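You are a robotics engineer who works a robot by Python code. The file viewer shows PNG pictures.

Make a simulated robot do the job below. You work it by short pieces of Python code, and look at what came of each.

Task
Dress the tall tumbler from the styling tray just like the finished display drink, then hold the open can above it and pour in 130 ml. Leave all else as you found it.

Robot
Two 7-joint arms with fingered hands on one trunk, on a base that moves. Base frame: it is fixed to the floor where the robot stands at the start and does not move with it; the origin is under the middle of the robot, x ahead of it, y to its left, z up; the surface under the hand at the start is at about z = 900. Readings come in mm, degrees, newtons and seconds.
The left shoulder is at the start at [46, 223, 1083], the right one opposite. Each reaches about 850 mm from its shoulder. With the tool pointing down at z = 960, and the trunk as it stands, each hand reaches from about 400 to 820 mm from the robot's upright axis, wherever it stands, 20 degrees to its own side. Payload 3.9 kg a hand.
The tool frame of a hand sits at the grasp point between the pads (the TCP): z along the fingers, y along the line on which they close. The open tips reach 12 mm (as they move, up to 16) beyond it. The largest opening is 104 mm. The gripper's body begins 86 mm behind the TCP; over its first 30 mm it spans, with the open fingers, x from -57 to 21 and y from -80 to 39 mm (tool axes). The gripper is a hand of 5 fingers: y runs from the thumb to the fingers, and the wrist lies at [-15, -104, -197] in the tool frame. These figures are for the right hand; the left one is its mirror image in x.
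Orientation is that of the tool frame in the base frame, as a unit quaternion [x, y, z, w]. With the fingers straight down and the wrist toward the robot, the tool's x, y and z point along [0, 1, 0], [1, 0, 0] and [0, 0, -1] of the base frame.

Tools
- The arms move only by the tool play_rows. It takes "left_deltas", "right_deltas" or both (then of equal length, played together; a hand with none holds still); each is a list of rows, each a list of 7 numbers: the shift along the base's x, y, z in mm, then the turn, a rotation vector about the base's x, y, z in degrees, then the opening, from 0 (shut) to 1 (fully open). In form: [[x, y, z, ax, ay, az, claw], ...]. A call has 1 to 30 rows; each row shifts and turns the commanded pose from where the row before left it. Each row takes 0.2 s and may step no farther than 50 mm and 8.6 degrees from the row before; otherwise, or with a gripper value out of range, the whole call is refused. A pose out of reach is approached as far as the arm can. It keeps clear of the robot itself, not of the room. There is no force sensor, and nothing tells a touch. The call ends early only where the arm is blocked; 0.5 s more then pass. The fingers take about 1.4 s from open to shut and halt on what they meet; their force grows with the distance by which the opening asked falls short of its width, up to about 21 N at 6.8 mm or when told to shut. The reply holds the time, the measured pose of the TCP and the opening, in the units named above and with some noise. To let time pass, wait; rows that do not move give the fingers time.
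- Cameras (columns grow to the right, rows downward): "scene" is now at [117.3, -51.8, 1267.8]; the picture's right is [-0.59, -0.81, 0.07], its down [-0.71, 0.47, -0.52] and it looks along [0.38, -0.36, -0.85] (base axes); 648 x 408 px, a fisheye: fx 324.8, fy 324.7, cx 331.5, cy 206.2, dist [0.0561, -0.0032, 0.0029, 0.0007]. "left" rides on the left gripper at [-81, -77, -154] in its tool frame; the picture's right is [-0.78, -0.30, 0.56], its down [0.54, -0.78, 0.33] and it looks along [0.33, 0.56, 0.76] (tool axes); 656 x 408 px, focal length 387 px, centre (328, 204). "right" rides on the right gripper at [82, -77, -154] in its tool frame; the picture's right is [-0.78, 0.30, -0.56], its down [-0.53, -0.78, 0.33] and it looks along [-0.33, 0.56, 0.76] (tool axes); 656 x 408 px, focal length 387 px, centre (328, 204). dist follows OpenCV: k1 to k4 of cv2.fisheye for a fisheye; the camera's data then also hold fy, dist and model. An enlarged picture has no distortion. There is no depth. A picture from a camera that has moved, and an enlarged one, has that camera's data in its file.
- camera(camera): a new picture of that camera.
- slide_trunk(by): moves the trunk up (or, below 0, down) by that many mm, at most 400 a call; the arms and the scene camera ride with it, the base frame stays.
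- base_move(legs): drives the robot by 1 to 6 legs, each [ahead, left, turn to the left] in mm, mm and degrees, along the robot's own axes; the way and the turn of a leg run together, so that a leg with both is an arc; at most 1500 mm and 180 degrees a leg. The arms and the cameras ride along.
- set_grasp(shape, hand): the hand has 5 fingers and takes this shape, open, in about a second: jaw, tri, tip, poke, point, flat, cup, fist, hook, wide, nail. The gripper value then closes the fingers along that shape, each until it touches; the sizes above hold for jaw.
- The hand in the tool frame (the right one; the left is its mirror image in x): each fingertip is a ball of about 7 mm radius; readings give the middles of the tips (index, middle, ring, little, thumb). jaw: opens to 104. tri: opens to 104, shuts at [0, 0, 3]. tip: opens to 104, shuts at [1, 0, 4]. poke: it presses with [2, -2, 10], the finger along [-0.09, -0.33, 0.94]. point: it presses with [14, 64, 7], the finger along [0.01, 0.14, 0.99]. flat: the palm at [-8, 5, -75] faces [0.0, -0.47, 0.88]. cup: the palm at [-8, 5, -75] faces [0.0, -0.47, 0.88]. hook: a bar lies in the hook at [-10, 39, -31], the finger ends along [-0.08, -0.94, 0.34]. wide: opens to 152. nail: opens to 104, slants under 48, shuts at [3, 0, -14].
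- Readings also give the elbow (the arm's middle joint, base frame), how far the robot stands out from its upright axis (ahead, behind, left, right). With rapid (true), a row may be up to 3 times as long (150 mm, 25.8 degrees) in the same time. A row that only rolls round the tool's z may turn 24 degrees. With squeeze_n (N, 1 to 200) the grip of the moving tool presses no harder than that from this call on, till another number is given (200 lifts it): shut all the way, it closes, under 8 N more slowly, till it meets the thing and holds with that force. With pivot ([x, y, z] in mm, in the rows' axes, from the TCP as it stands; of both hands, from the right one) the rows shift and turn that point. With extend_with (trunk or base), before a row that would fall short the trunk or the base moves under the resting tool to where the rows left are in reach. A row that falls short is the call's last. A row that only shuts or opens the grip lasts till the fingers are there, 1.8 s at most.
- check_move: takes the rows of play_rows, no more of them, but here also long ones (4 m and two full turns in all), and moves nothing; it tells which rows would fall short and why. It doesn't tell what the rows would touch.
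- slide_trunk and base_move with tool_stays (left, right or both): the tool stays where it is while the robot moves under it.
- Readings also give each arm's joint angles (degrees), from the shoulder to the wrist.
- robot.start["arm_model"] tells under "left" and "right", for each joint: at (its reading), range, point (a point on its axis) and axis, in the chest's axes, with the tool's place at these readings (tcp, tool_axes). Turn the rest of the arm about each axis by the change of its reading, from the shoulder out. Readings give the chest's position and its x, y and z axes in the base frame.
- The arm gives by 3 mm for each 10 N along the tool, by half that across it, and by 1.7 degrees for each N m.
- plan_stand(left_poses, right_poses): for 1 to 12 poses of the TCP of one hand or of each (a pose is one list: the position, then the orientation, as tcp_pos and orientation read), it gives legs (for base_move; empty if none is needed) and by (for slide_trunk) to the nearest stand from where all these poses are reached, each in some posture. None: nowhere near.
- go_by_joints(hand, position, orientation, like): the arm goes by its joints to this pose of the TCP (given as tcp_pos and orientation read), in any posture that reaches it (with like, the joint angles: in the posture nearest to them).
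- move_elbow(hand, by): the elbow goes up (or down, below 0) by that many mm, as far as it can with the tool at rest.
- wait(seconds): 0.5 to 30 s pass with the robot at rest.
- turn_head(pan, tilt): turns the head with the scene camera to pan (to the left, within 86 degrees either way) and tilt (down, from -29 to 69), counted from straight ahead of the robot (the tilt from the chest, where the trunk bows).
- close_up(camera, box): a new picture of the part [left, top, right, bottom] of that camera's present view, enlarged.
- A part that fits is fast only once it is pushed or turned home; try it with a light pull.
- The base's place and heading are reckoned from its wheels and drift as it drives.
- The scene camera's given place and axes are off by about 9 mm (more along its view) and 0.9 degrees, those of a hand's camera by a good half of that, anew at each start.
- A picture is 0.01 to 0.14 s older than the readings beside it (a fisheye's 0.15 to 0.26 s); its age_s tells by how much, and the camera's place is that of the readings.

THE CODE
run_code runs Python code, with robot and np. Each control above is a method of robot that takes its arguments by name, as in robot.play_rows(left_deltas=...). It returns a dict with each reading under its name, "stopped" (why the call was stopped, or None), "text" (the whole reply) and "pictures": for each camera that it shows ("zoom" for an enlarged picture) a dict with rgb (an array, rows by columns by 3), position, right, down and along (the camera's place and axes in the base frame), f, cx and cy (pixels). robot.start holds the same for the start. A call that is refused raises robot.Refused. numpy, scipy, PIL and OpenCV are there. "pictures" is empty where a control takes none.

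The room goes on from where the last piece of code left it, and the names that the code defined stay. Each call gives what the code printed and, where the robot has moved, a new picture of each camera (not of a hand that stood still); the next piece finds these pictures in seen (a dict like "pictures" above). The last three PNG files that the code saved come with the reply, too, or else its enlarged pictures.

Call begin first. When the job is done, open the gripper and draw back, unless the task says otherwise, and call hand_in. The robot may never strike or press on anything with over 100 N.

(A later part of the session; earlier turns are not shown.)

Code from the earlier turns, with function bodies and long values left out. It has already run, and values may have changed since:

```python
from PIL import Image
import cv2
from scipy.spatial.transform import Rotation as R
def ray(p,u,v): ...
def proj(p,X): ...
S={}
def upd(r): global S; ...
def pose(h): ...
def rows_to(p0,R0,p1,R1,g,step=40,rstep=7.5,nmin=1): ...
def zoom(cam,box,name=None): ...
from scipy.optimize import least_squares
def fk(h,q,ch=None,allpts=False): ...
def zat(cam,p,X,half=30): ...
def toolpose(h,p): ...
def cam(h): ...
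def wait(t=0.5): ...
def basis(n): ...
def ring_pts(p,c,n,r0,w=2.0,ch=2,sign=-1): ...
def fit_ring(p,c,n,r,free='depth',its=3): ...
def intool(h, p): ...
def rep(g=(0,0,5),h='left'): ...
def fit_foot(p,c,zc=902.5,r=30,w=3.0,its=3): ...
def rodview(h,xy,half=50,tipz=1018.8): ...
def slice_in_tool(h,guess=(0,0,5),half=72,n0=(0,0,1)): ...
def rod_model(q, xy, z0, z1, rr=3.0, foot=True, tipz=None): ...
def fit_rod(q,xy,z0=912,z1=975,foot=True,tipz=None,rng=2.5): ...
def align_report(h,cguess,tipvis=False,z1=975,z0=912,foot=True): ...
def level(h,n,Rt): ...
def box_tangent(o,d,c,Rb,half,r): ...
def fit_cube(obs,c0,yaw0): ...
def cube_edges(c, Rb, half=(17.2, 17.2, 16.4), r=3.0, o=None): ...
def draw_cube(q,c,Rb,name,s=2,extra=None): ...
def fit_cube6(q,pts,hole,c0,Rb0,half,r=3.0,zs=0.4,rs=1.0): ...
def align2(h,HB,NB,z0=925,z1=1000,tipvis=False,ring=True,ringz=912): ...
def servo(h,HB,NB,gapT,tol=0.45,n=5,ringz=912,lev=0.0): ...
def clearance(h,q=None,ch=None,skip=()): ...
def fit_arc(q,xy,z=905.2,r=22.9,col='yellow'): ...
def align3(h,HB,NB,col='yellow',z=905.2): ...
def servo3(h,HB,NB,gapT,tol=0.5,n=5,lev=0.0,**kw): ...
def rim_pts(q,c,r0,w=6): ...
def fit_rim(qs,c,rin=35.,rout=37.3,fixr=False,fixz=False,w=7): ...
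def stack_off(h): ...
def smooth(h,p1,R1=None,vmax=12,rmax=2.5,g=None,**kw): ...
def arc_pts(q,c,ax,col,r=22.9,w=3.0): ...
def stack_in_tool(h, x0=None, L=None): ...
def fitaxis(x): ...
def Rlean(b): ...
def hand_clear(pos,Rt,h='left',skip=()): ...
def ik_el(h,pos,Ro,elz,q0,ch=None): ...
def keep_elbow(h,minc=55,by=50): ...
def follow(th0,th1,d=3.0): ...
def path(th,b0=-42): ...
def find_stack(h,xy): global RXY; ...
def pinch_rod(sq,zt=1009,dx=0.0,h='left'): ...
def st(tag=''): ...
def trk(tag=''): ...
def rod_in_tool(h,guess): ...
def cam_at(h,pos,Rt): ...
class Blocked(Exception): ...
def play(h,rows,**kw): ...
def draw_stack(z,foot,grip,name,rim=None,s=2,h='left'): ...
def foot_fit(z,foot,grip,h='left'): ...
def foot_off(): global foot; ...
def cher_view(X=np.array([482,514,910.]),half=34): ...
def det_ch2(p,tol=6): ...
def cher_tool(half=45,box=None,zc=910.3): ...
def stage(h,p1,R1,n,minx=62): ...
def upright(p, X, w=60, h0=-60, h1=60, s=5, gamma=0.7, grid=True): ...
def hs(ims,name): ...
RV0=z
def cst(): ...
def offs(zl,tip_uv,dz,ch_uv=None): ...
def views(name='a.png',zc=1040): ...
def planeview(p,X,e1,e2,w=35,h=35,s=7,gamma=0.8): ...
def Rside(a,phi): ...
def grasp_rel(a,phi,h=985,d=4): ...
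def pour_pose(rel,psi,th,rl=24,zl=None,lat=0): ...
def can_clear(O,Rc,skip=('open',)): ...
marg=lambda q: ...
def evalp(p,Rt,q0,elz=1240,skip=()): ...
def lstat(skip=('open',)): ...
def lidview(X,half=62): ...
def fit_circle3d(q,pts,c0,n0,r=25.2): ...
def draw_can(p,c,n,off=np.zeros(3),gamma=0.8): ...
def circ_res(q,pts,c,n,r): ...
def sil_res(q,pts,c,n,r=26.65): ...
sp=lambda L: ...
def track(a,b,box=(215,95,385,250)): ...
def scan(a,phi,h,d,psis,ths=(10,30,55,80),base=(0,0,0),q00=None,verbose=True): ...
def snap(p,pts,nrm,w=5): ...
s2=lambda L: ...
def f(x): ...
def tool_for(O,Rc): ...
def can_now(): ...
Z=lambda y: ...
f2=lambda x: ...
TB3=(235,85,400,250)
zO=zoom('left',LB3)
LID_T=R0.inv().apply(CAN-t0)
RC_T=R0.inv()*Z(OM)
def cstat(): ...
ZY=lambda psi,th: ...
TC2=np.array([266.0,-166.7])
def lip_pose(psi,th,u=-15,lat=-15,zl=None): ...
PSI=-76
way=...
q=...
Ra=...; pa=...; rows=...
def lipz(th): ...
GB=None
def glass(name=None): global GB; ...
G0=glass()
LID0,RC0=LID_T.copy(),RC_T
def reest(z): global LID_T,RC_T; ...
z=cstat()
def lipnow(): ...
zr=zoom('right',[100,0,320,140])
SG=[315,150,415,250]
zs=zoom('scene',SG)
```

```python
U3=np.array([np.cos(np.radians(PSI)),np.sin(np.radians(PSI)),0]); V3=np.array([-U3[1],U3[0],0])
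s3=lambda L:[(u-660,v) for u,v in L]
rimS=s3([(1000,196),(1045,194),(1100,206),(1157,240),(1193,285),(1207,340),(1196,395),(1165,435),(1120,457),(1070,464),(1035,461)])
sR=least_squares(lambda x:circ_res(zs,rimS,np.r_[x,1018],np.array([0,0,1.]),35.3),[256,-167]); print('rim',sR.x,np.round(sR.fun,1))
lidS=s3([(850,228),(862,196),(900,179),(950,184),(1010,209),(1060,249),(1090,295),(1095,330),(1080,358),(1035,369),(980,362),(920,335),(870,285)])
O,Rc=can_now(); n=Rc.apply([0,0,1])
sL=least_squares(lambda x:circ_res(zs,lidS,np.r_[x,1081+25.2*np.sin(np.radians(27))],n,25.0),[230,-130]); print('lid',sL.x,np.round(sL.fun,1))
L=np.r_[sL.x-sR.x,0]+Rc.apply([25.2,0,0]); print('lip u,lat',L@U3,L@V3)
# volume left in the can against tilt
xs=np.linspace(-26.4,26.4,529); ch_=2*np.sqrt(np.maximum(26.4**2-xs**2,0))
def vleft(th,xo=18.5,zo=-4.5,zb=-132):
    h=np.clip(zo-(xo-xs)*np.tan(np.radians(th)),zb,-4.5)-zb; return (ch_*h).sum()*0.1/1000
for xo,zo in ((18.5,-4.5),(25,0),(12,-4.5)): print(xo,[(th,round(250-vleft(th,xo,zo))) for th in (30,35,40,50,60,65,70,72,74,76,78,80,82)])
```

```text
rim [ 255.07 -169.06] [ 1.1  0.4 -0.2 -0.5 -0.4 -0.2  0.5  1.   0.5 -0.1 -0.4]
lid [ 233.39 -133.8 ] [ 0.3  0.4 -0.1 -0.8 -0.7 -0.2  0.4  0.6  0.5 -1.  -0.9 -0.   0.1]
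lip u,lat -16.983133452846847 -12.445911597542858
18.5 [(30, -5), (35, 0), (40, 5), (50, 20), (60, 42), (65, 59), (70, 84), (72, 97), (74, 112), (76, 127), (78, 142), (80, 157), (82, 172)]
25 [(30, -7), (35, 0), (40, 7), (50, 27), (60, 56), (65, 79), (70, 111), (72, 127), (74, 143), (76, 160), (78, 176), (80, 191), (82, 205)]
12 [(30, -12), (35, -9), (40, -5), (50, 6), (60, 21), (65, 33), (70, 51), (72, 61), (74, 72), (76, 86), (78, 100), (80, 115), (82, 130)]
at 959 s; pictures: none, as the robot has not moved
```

```python
TH=[27.0]; UO=[-15,-15]
def pour_rows(th0,th1,dth,u0=None,u1=None):
    u0=UO if u0 is None else u0; u1=u0 if u1 is None else u1
    n=int(max(1,np.ceil(abs(th1-th0)/dth))); rows=[]; pa,Ra=tool_for(*lip_pose(PSI,th0,*u0))
    for k in range(1,n+1):
        s=k/n; p_,R_=tool_for(*lip_pose(PSI,th0+(th1-th0)*s,*(np.array(u0)*(1-s)+np.array(u1)*s)))
        rows.append(list(map(float,list(p_-pa)+list((R_*Ra.inv()).as_rotvec(degrees=True))+[0.0]))); pa,Ra=p_,R_
    return rows
RBX=[40,10,330,215]
def look(name='a.png'):
    zr=zoom('right',RBX); zl=zoom('left',[250,40,520,260]); zs=zoom('scene',SG); zg=glass()
    b=zl['rgb'].astype(float)/255; b=(np.clip(b/np.percentile(b,99.5),0,1)**0.8*255).astype(np.uint8)
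    c_=zs['rgb'].astype(float)/255; c_=(np.clip(c_/np.percentile(c_,99.5),0,1)**0.8*255).astype(np.uint8)
    hs([upright(zr,[257,-168,1000],50,-115,85,4),upright(zg,[257,-168,950],45,-65,55,6.5)],name); hs([b,c_],'b.png'); return zr,zl,zs,zg
play('left',pour_rows(27,44,1.7,[-15,-15],[-13,-15])); TH=[44.0]; UO=[-13,-15]
LK=[look()]; cstat(); print(lipnow())
```

```text
t 961.3 lid [ 243.5 -140.2 1073.1] tilt 44.2 dir -76 oyaw -76 trk [-16.7  12.6   0.5] w 40.0 J [100.  14. -98. 121.  86. -63. 101.] elb [ 324.  281. 1281.] (151, 'display')
[ -13.1  -15.4 1055.5]
at 961 s; pictures: scene, left, a.png, b.png
```

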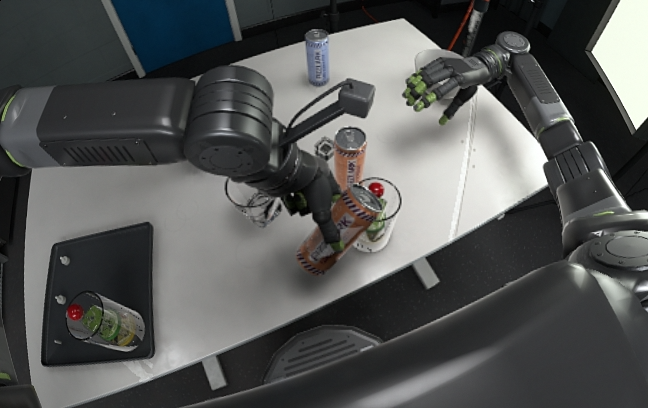

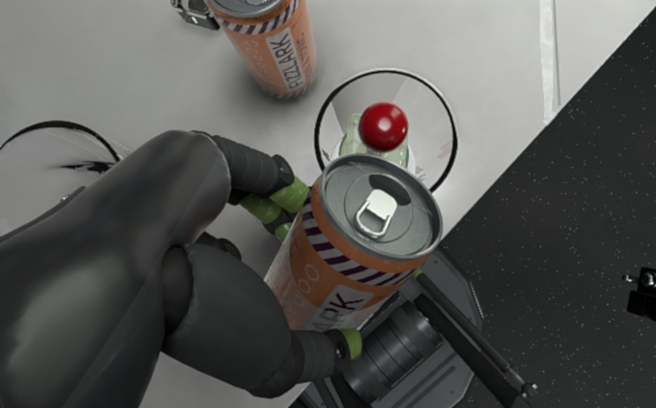

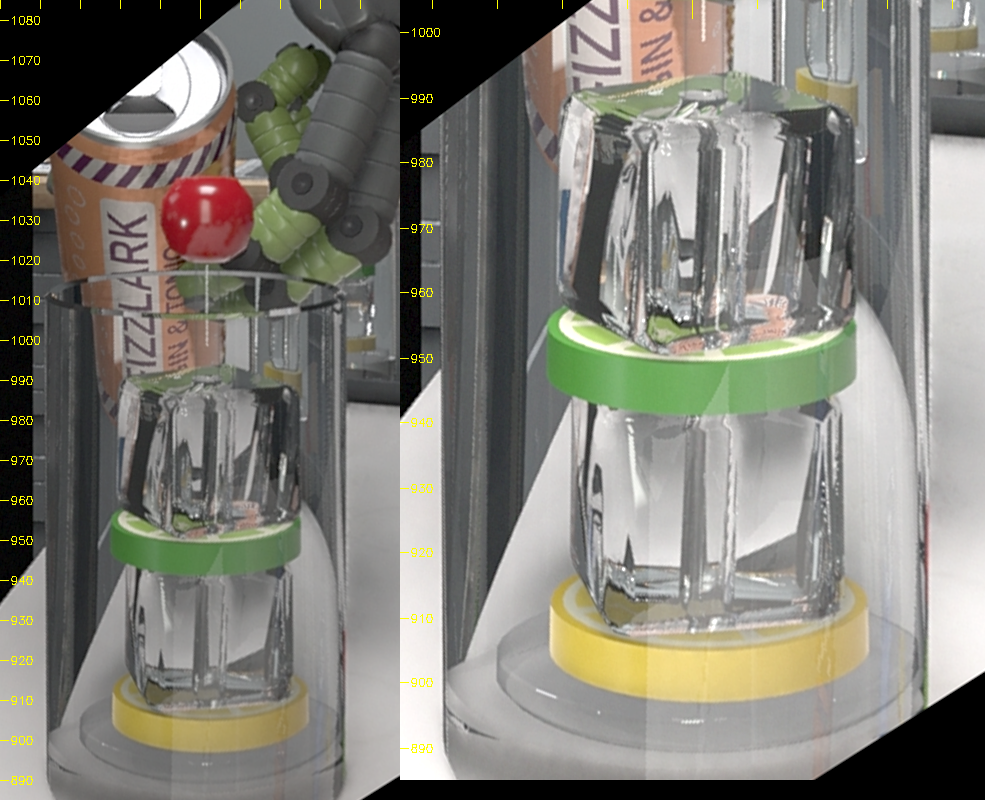

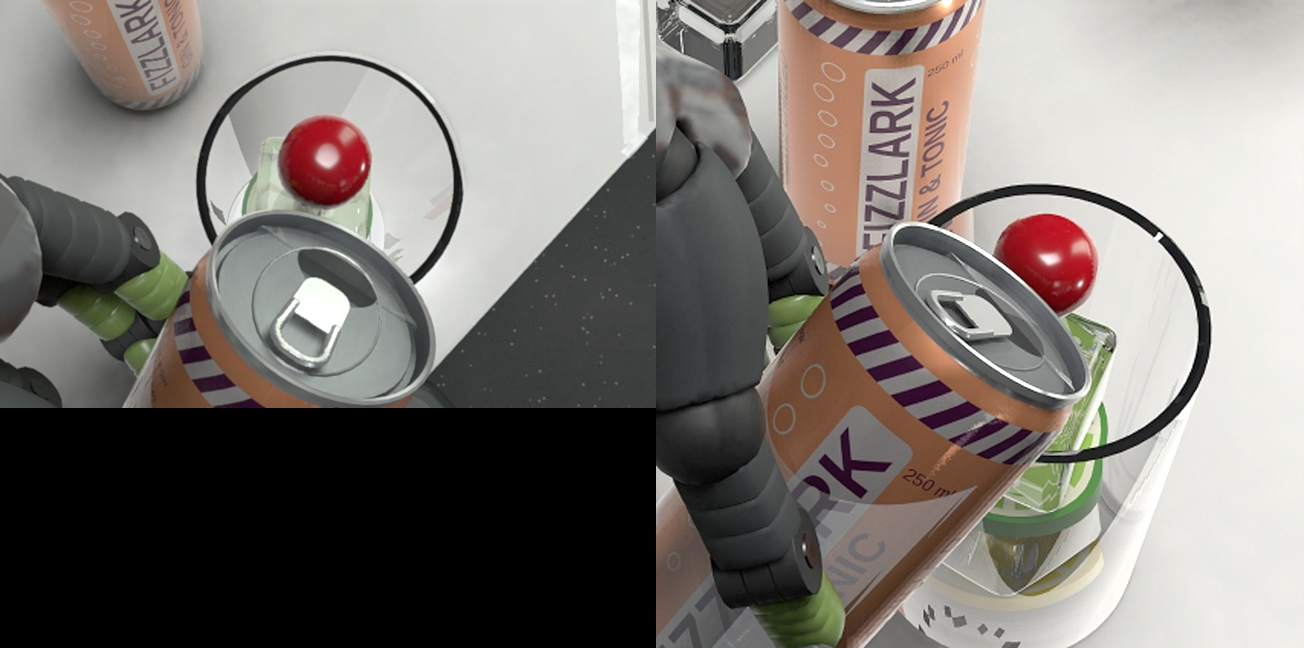

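```python
def tilt(th,dth=1.5,u1=None,hold=0):
    global UO
    u1=UO if u1 is None else u1
    play('left',pour_rows(TH[-1],th,dth,UO,u1)+[[0,0,0,0,0,0,0.0]]*hold); TH.append(th); UO=list(u1)
tilt(53)
LK.append(look()); cstat(); print(lipnow())
```

```text
t 963.1 lid [ 243.5 -141.4 1067.4] tilt 53.3 dir -76 oyaw -76 trk [-19.5   2.8   0.6] w 40.0 J [102.   9. -97. 115.  95. -70.  98.] elb [ 326.  256. 1296.] (159, 'display')
[ -14.9  -15.6 1047.2]
at 966 s; pictures: scene, left, a.png, b.png
```

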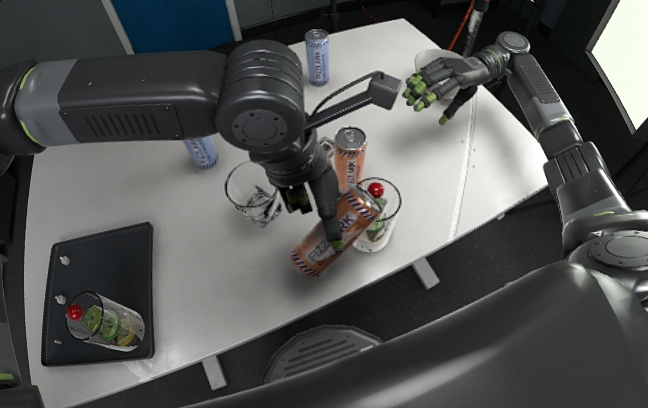

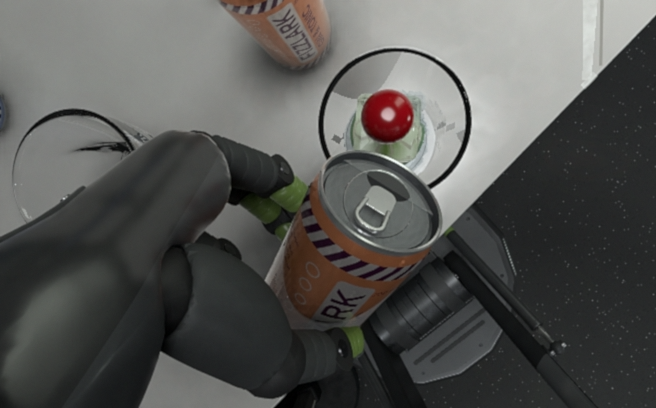

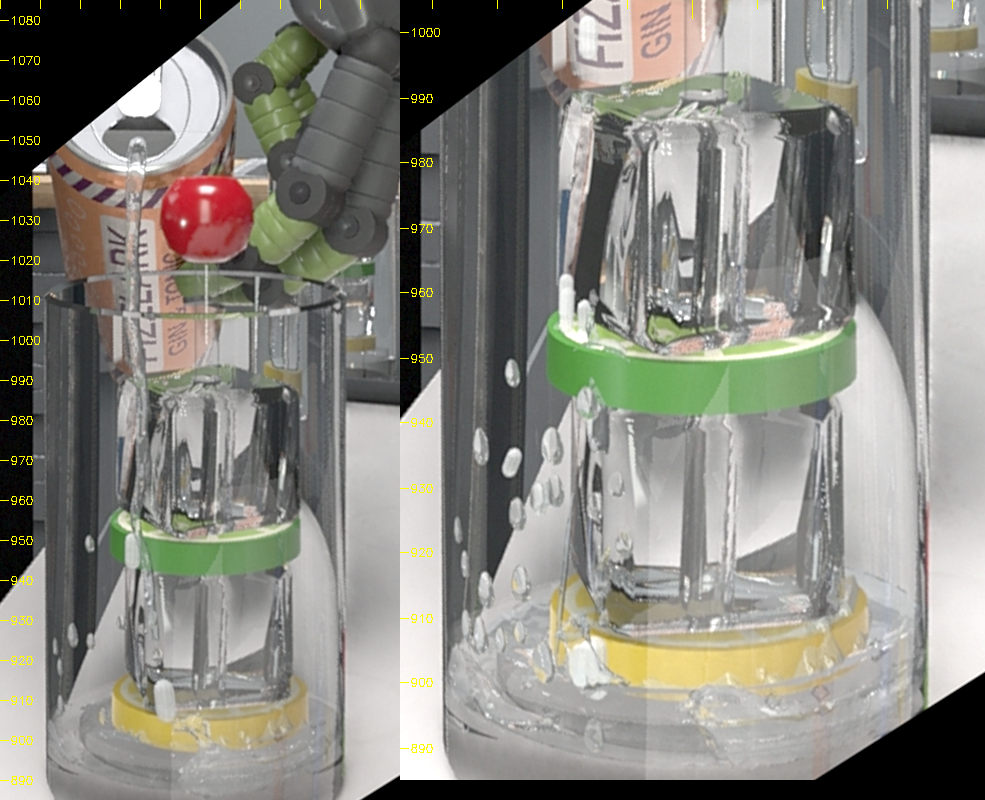

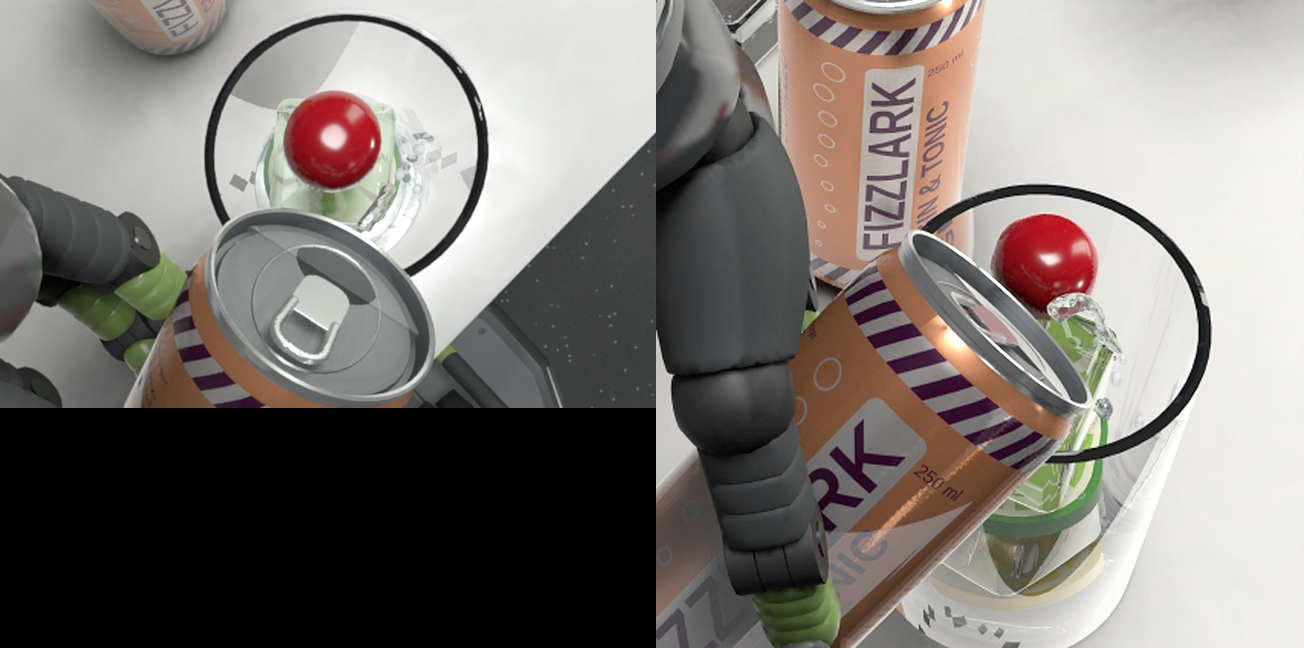

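```python
wait(1.5)
def level_view(zg,name='a.png',h0=-65,h1=35,s=9,extra=None):
    ims=[upright(z_,[257,-168,950],42,h0,h1,s) for z_ in ([zg] if extra is None else [extra,zg])]; hs(ims,name)
GS=[(53,glass())]; level_view(GS[-1][1],extra=G0); cstat()
```

```text
t 968.1 lid [ 243.5 -141.9 1067.3] tilt 53.4 dir -76 oyaw -76 trk [-19.3  12.6   0.5] w 40.1 J [102.   9. -97. 115.  95. -70.  98.] elb [ 324.  254. 1296.] (159, 'display')
at 968 s; pictures: scene, a.png
```

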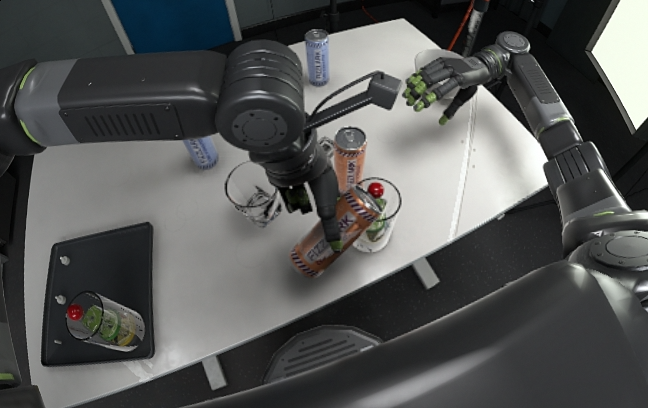

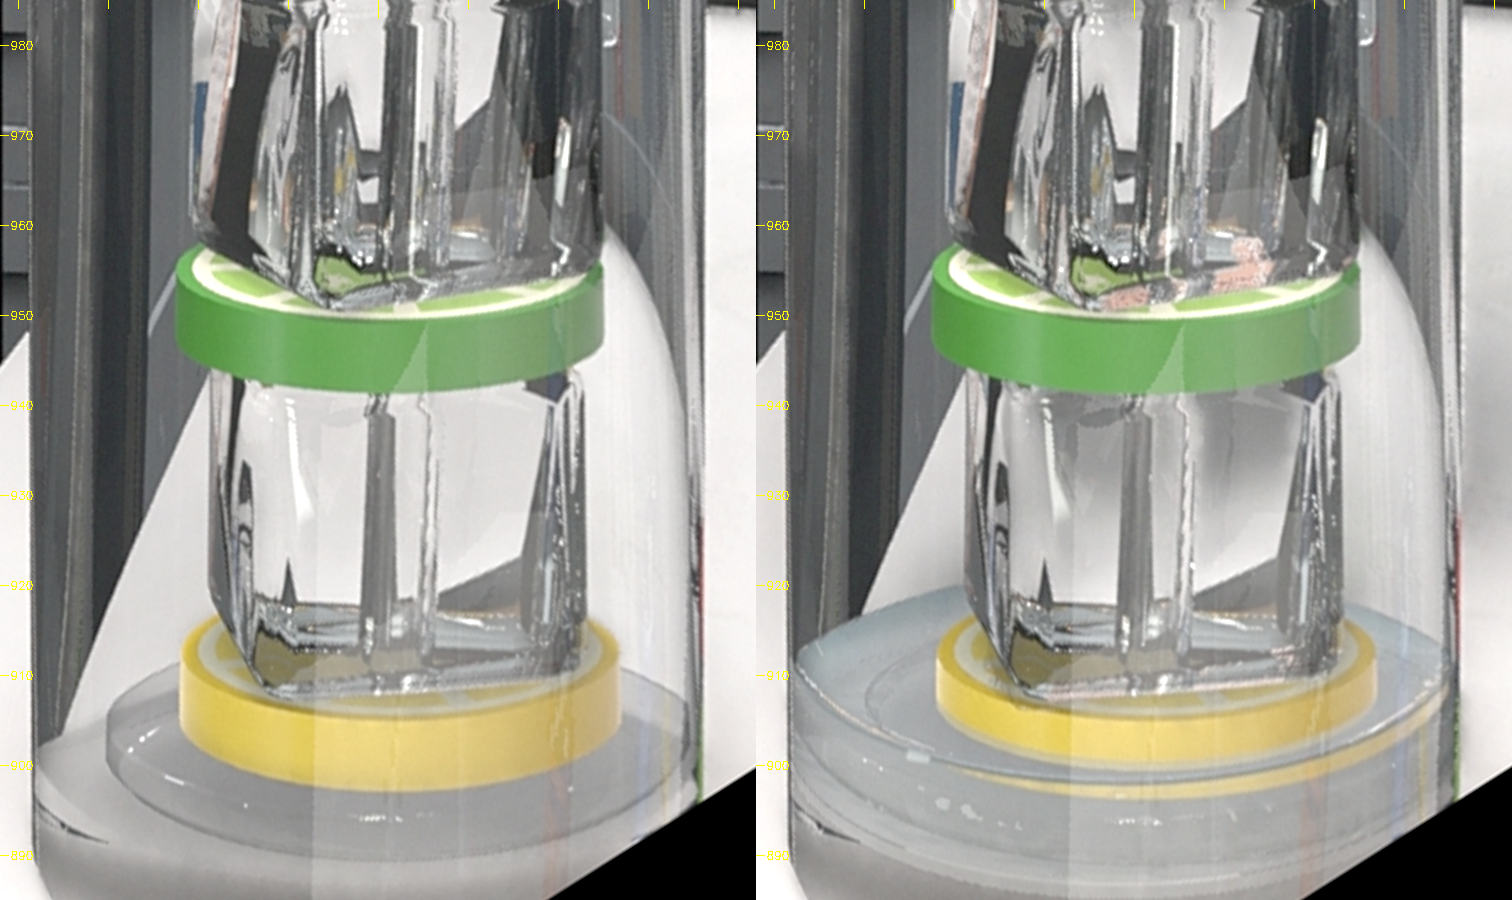

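```python
tilt(64,0.75,[-13,-17.5])
LK.append(look()); cstat(); print(lipnow())
wait(4); GS.append((64,glass())); level_view(GS[-1][1],'c.png')
```

```text
t 971.5 lid [ 243.1 -143.7 1066.4] tilt 64.2 dir -76 oyaw -76 trk [-21.7   4.1   0.5] w 40.3 J [105.   3. -98. 108. 104. -79.  95.] elb [ 323.  217. 1308.] (167, 'tumbler')
[ -16.9  -16.6 1043.7]
at 976 s; pictures: scene, left, a.png, b.png, c.png
```

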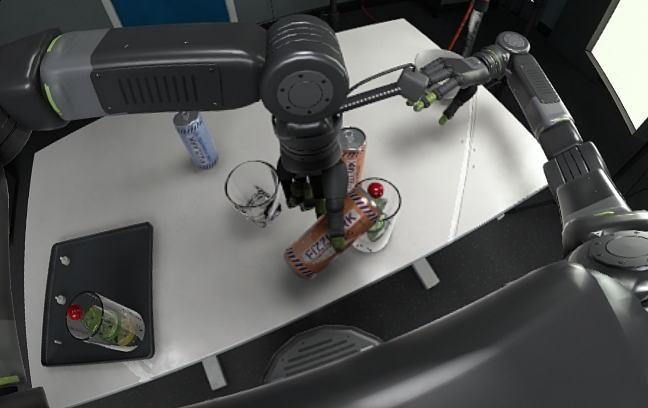

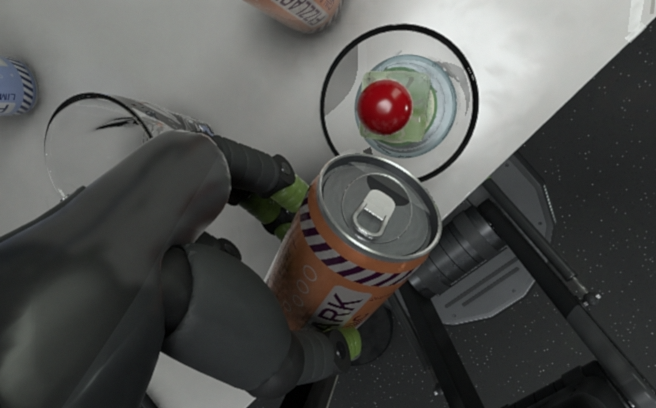

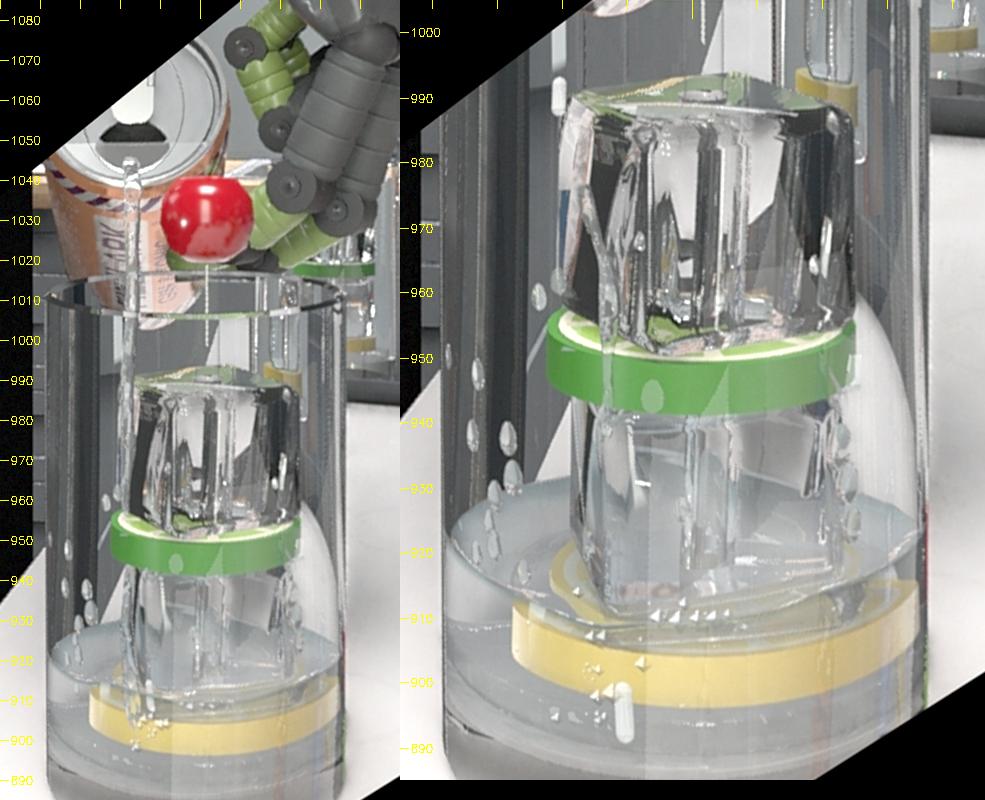

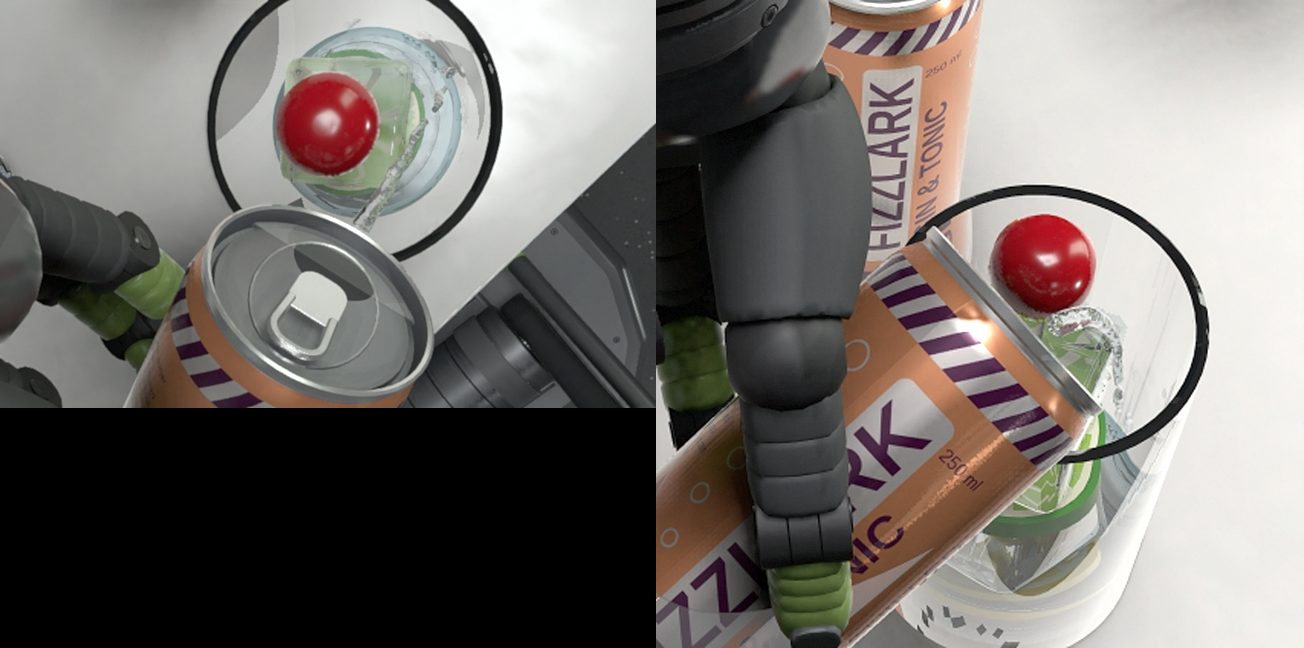

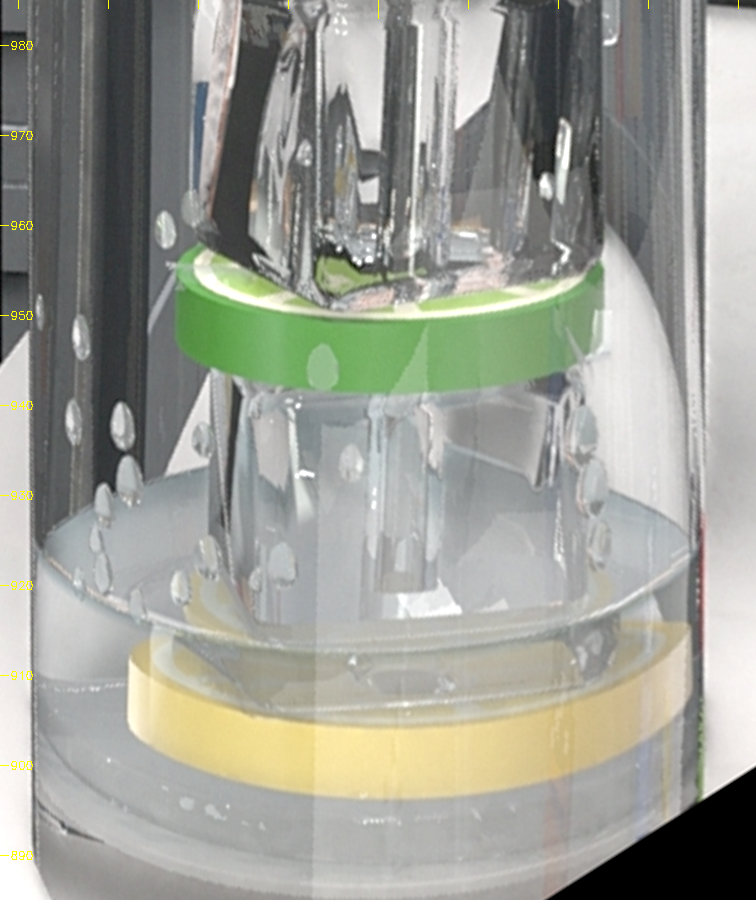

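```python
pr=cam('right'); print(pr['position'])
zrim=zat('right',pr,np.array([257,-168,1008.]),50)
def ring(q,c,r,n=180): 
    return np.array([proj(q,np.array(c)+[r*np.cos(t),r*np.sin(t),0]) for t in np.linspace(0,2*np.pi,n)])
def overlay(q,rings,gamma=0.7,s=2):
    a=q['rgb'].astype(float)/255; a=(np.clip(a/np.percentile(a,99.5),0,1)**gamma*255).astype(np.uint8); a=np.ascontiguousarray(cv2.resize(a,None,fx=s,fy=s,interpolation=cv2.INTER_CUBIC))
    for c,r,col in rings:
        for u,v in ring(q,c,r,90): cv2.circle(a,(int(round((u*s-0.5)*16)),int(round((v*s-0.5)*16))),16,col,-1,cv2.LINE_AA,4)
    return a
c0=np.array([256.0,-168.3,0]); cs=c0+[3,0.7,0]
RR=[(c0+[0,0,1012],36.55,(255,0,0)),(c0+[0,0,894],36.55,(255,0,0)),(cs+[0,0,907.7],30.25,(0,0,255)),(cs+[0,0,912.7],22.85,(0,0,255)),(cs+[0,0,919.7],22.85,(0,0,255)),(cs+[0,0,951.7],22.85,(0,0,255)),(cs+[0,0,958.7],22.85,(0,0,255))]
Image.fromarray(overlay(RV0,RR)).save('a.png'); Image.fromarray(overlay(G0,RR)).save('b.png'); print(RV0['position'],G0['position'])
```

```text
[ 346.  -514.2 1065.6]
[ 345.9 -511.9 1066.1] [ 346.1 -514.2 1065.5]
at 976 s; pictures: a.png, b.png
```

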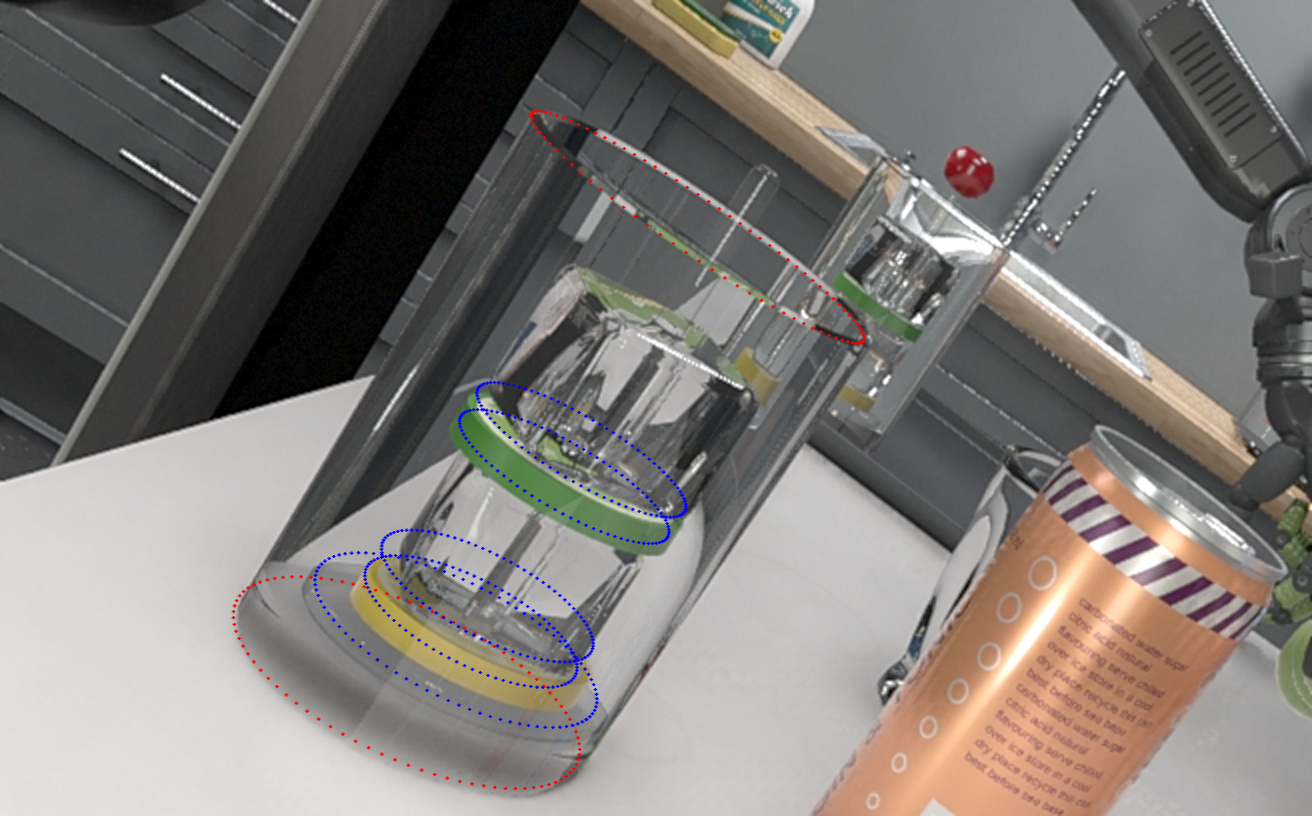

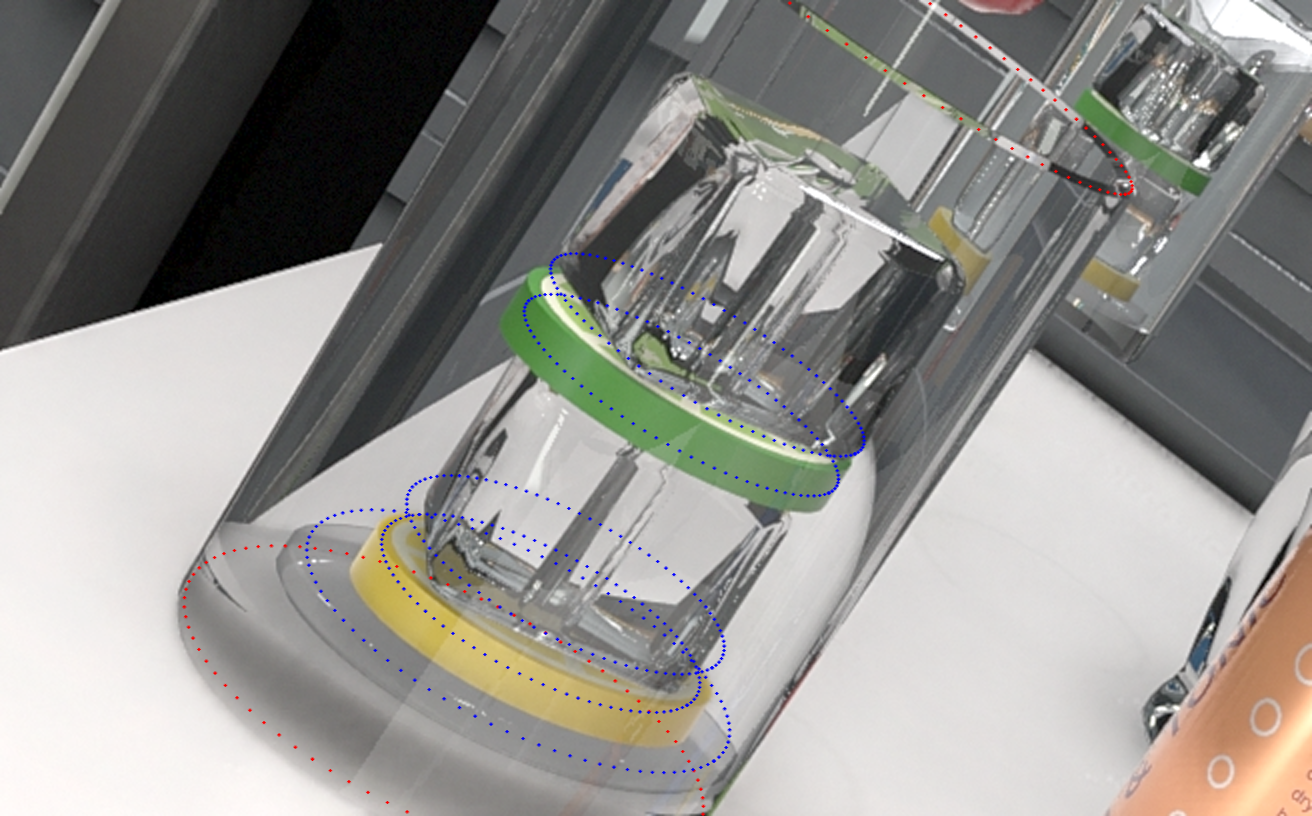

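```python
def vpoured(th,xo=18.0):
    h=np.clip(0-(xo-xs)*np.tan(np.radians(th)),-132,0)+132; return 250.7-(ch_*h).sum()*0.1/1000
print([(th,round(vpoured(th)-5,1)) for th in (53.3,64.2,68,70,71,72,73,74,75,76,77,78,79,80)])
def vglass(h): return np.interp(h,[0,5,12,44,51,83],np.cumsum([0,3.8,14.1,80.8,14.1,80.8]))
def hfront(zp): return 1065.5-(1065.5-zp)*0.9045+6-913.2
print(vglass(hfront(898.5)),vglass(hfront(912.8)))
tilt(71,0.5,[-11,-17.5])
LK.append(look()); cstat(); print(lipnow())
wait(5); GS.append((71,glass())); level_view(GS[-1][1],'c.png'); cstat()
```

```text
[(53.3, np.float64(10.6)), (64.2, np.float64(39.8)), (68, np.float64(56.1)), (70, np.float64(67.1)), (71, np.float64(73.4)), (72, np.float64(80.3)), (73, np.float64(87.7)), (74, np.float64(95.4)), (75, np.float64(103.2)), (76, np.float64(111.2)), (77, np.float64(119.3)), (78, np.float64(127.4)), (79, np.float64(135.5)), (80, np.float64(143.6))]
8.32912142857127 38.561696249999784
t 979.3 lid [ 244.  -151.8 1065.6] tilt 71.1 dir -76 oyaw -76 trk [-23.8  12.8   0.4] w 39.7 J [102.  -2. -96. 102. 106. -88.  94.] elb [ 323.  196. 1305.] (168, 'tumbler')
[ -11.6  -17.8 1041.8]
t 985.8 lid [ 243.6 -152.  1066.2] tilt 71.0 dir -76 oyaw -76 trk [-26.7   4.6   0.5] w 40.5 J [102.  -2. -96. 102. 106. -88.  94.] elb [ 323.  196. 1305.] (168, 'tumbler')
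at 986 s; pictures: scene, left, a.png, b.png, c.png
```

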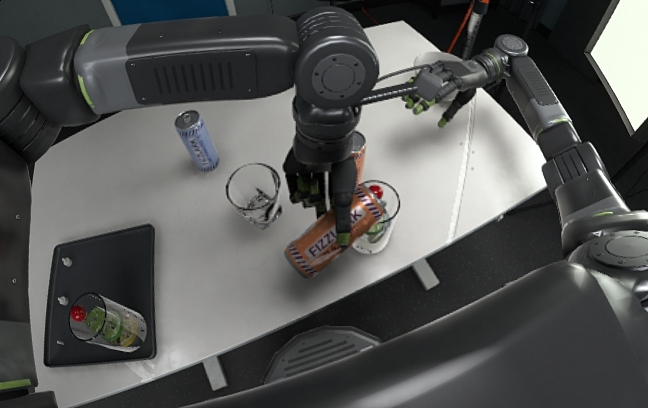

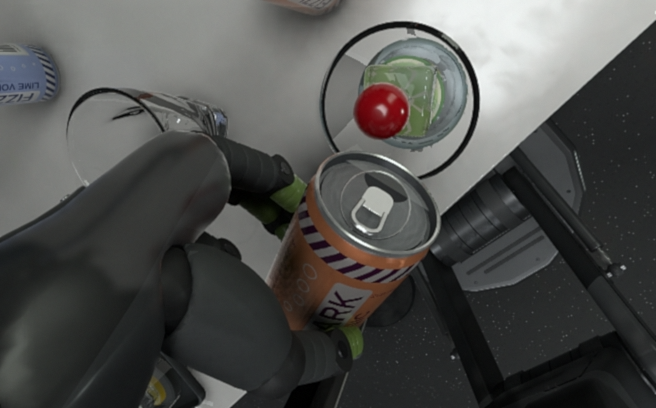

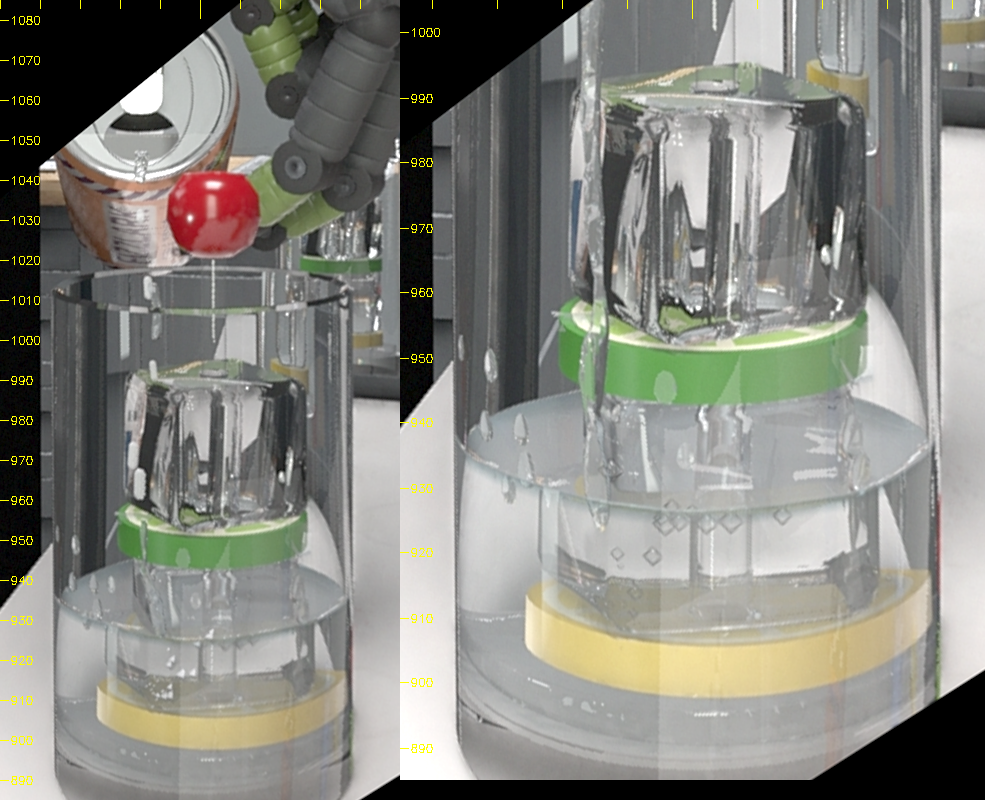

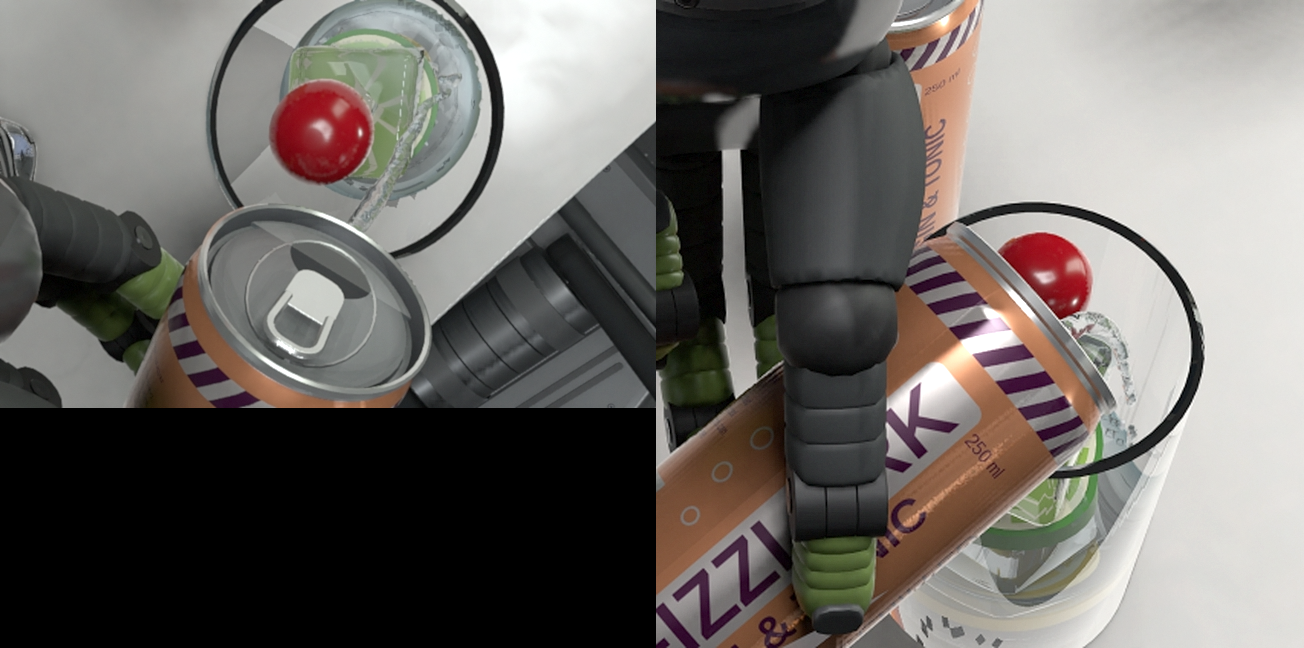

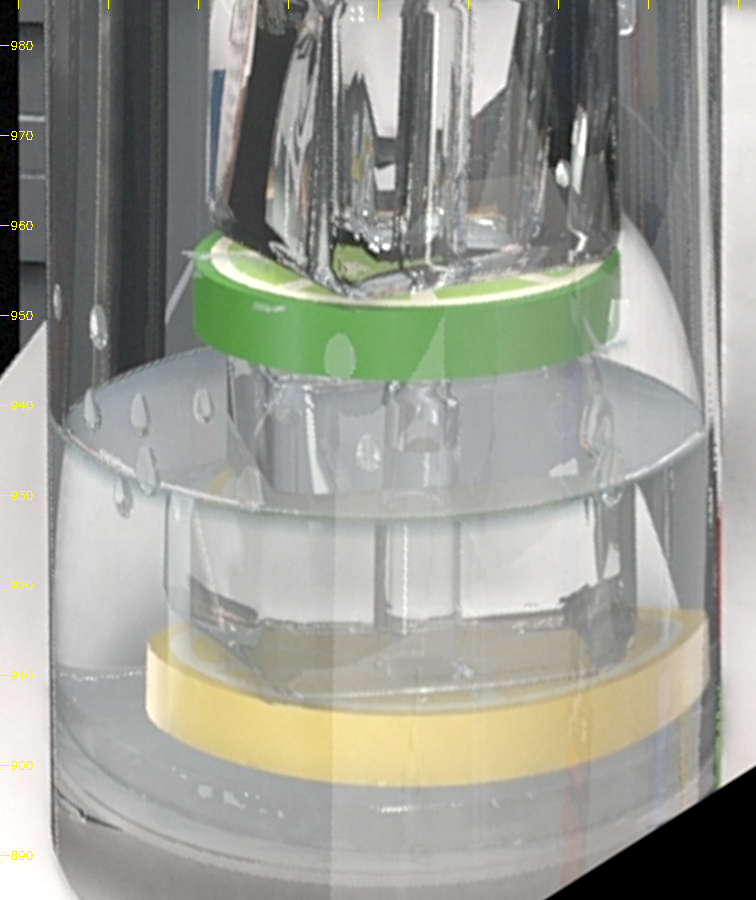

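```python
rows=pour_rows(71,75.5,0.35,UO,[-13,-17.5])
for r_ in rows: r_[2]+=2.5/len(rows)
play('left',rows); TH.append(75.5); UO=[-13,-17.5]
wait(5); GS.append((75.5,glass())); level_view(GS[-1][1],'c.png'); cstat(); print(lipnow())
```

```text
t 993.6 lid [ 243.7 -151.8 1070.4] tilt 75.5 dir -76 oyaw -75 trk [-26.5   4.7   0.5] w 40.5 J [ 99.  -4. -93.  98. 106. -95.  94.] elb [ 326.  179. 1295.] (170, 'display')
[ -13.6  -17.9 1046. ]
at 994 s; pictures: scene, left, c.png
```

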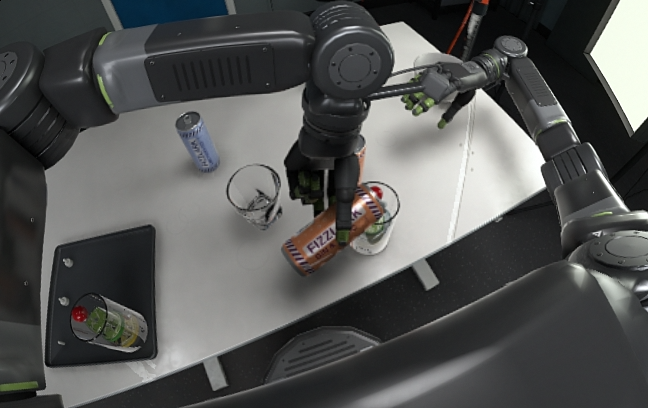

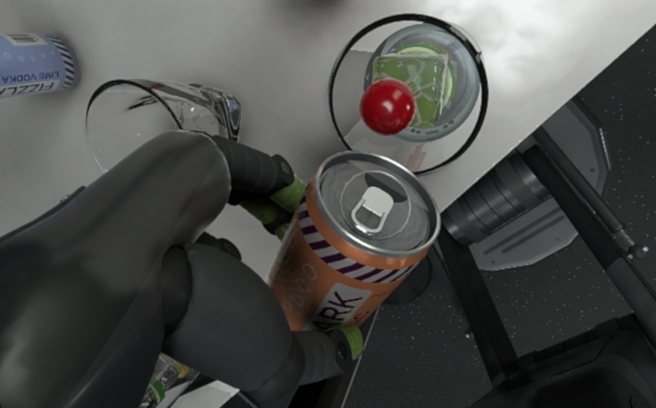

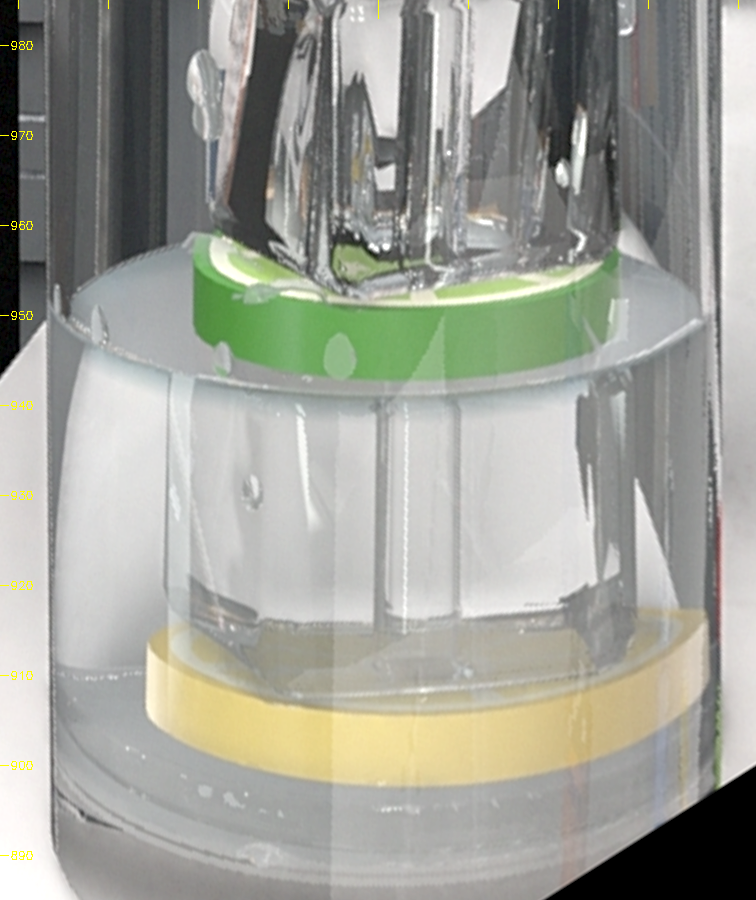

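```python
tilt(77.5,0.3)
wait(5); GS.append((77.5,glass())); level_view(GS[-1][1],'c.png',h0=-25,h1=30,s=14); cstat(); print(lipnow())
```

```text
t 1000.4 lid [ 245.3 -151.7 1069.2] tilt 77.8 dir -76 oyaw -73 trk [-19.1   6.2   0.5] w 40.6 J [100.  -5. -93.  96. 107. -97.  94.] elb [ 322.  173. 1295.] (172, 'display')
[ -14.2  -16.2 1044.6]
at 1000 s; pictures: scene, left, c.png
```

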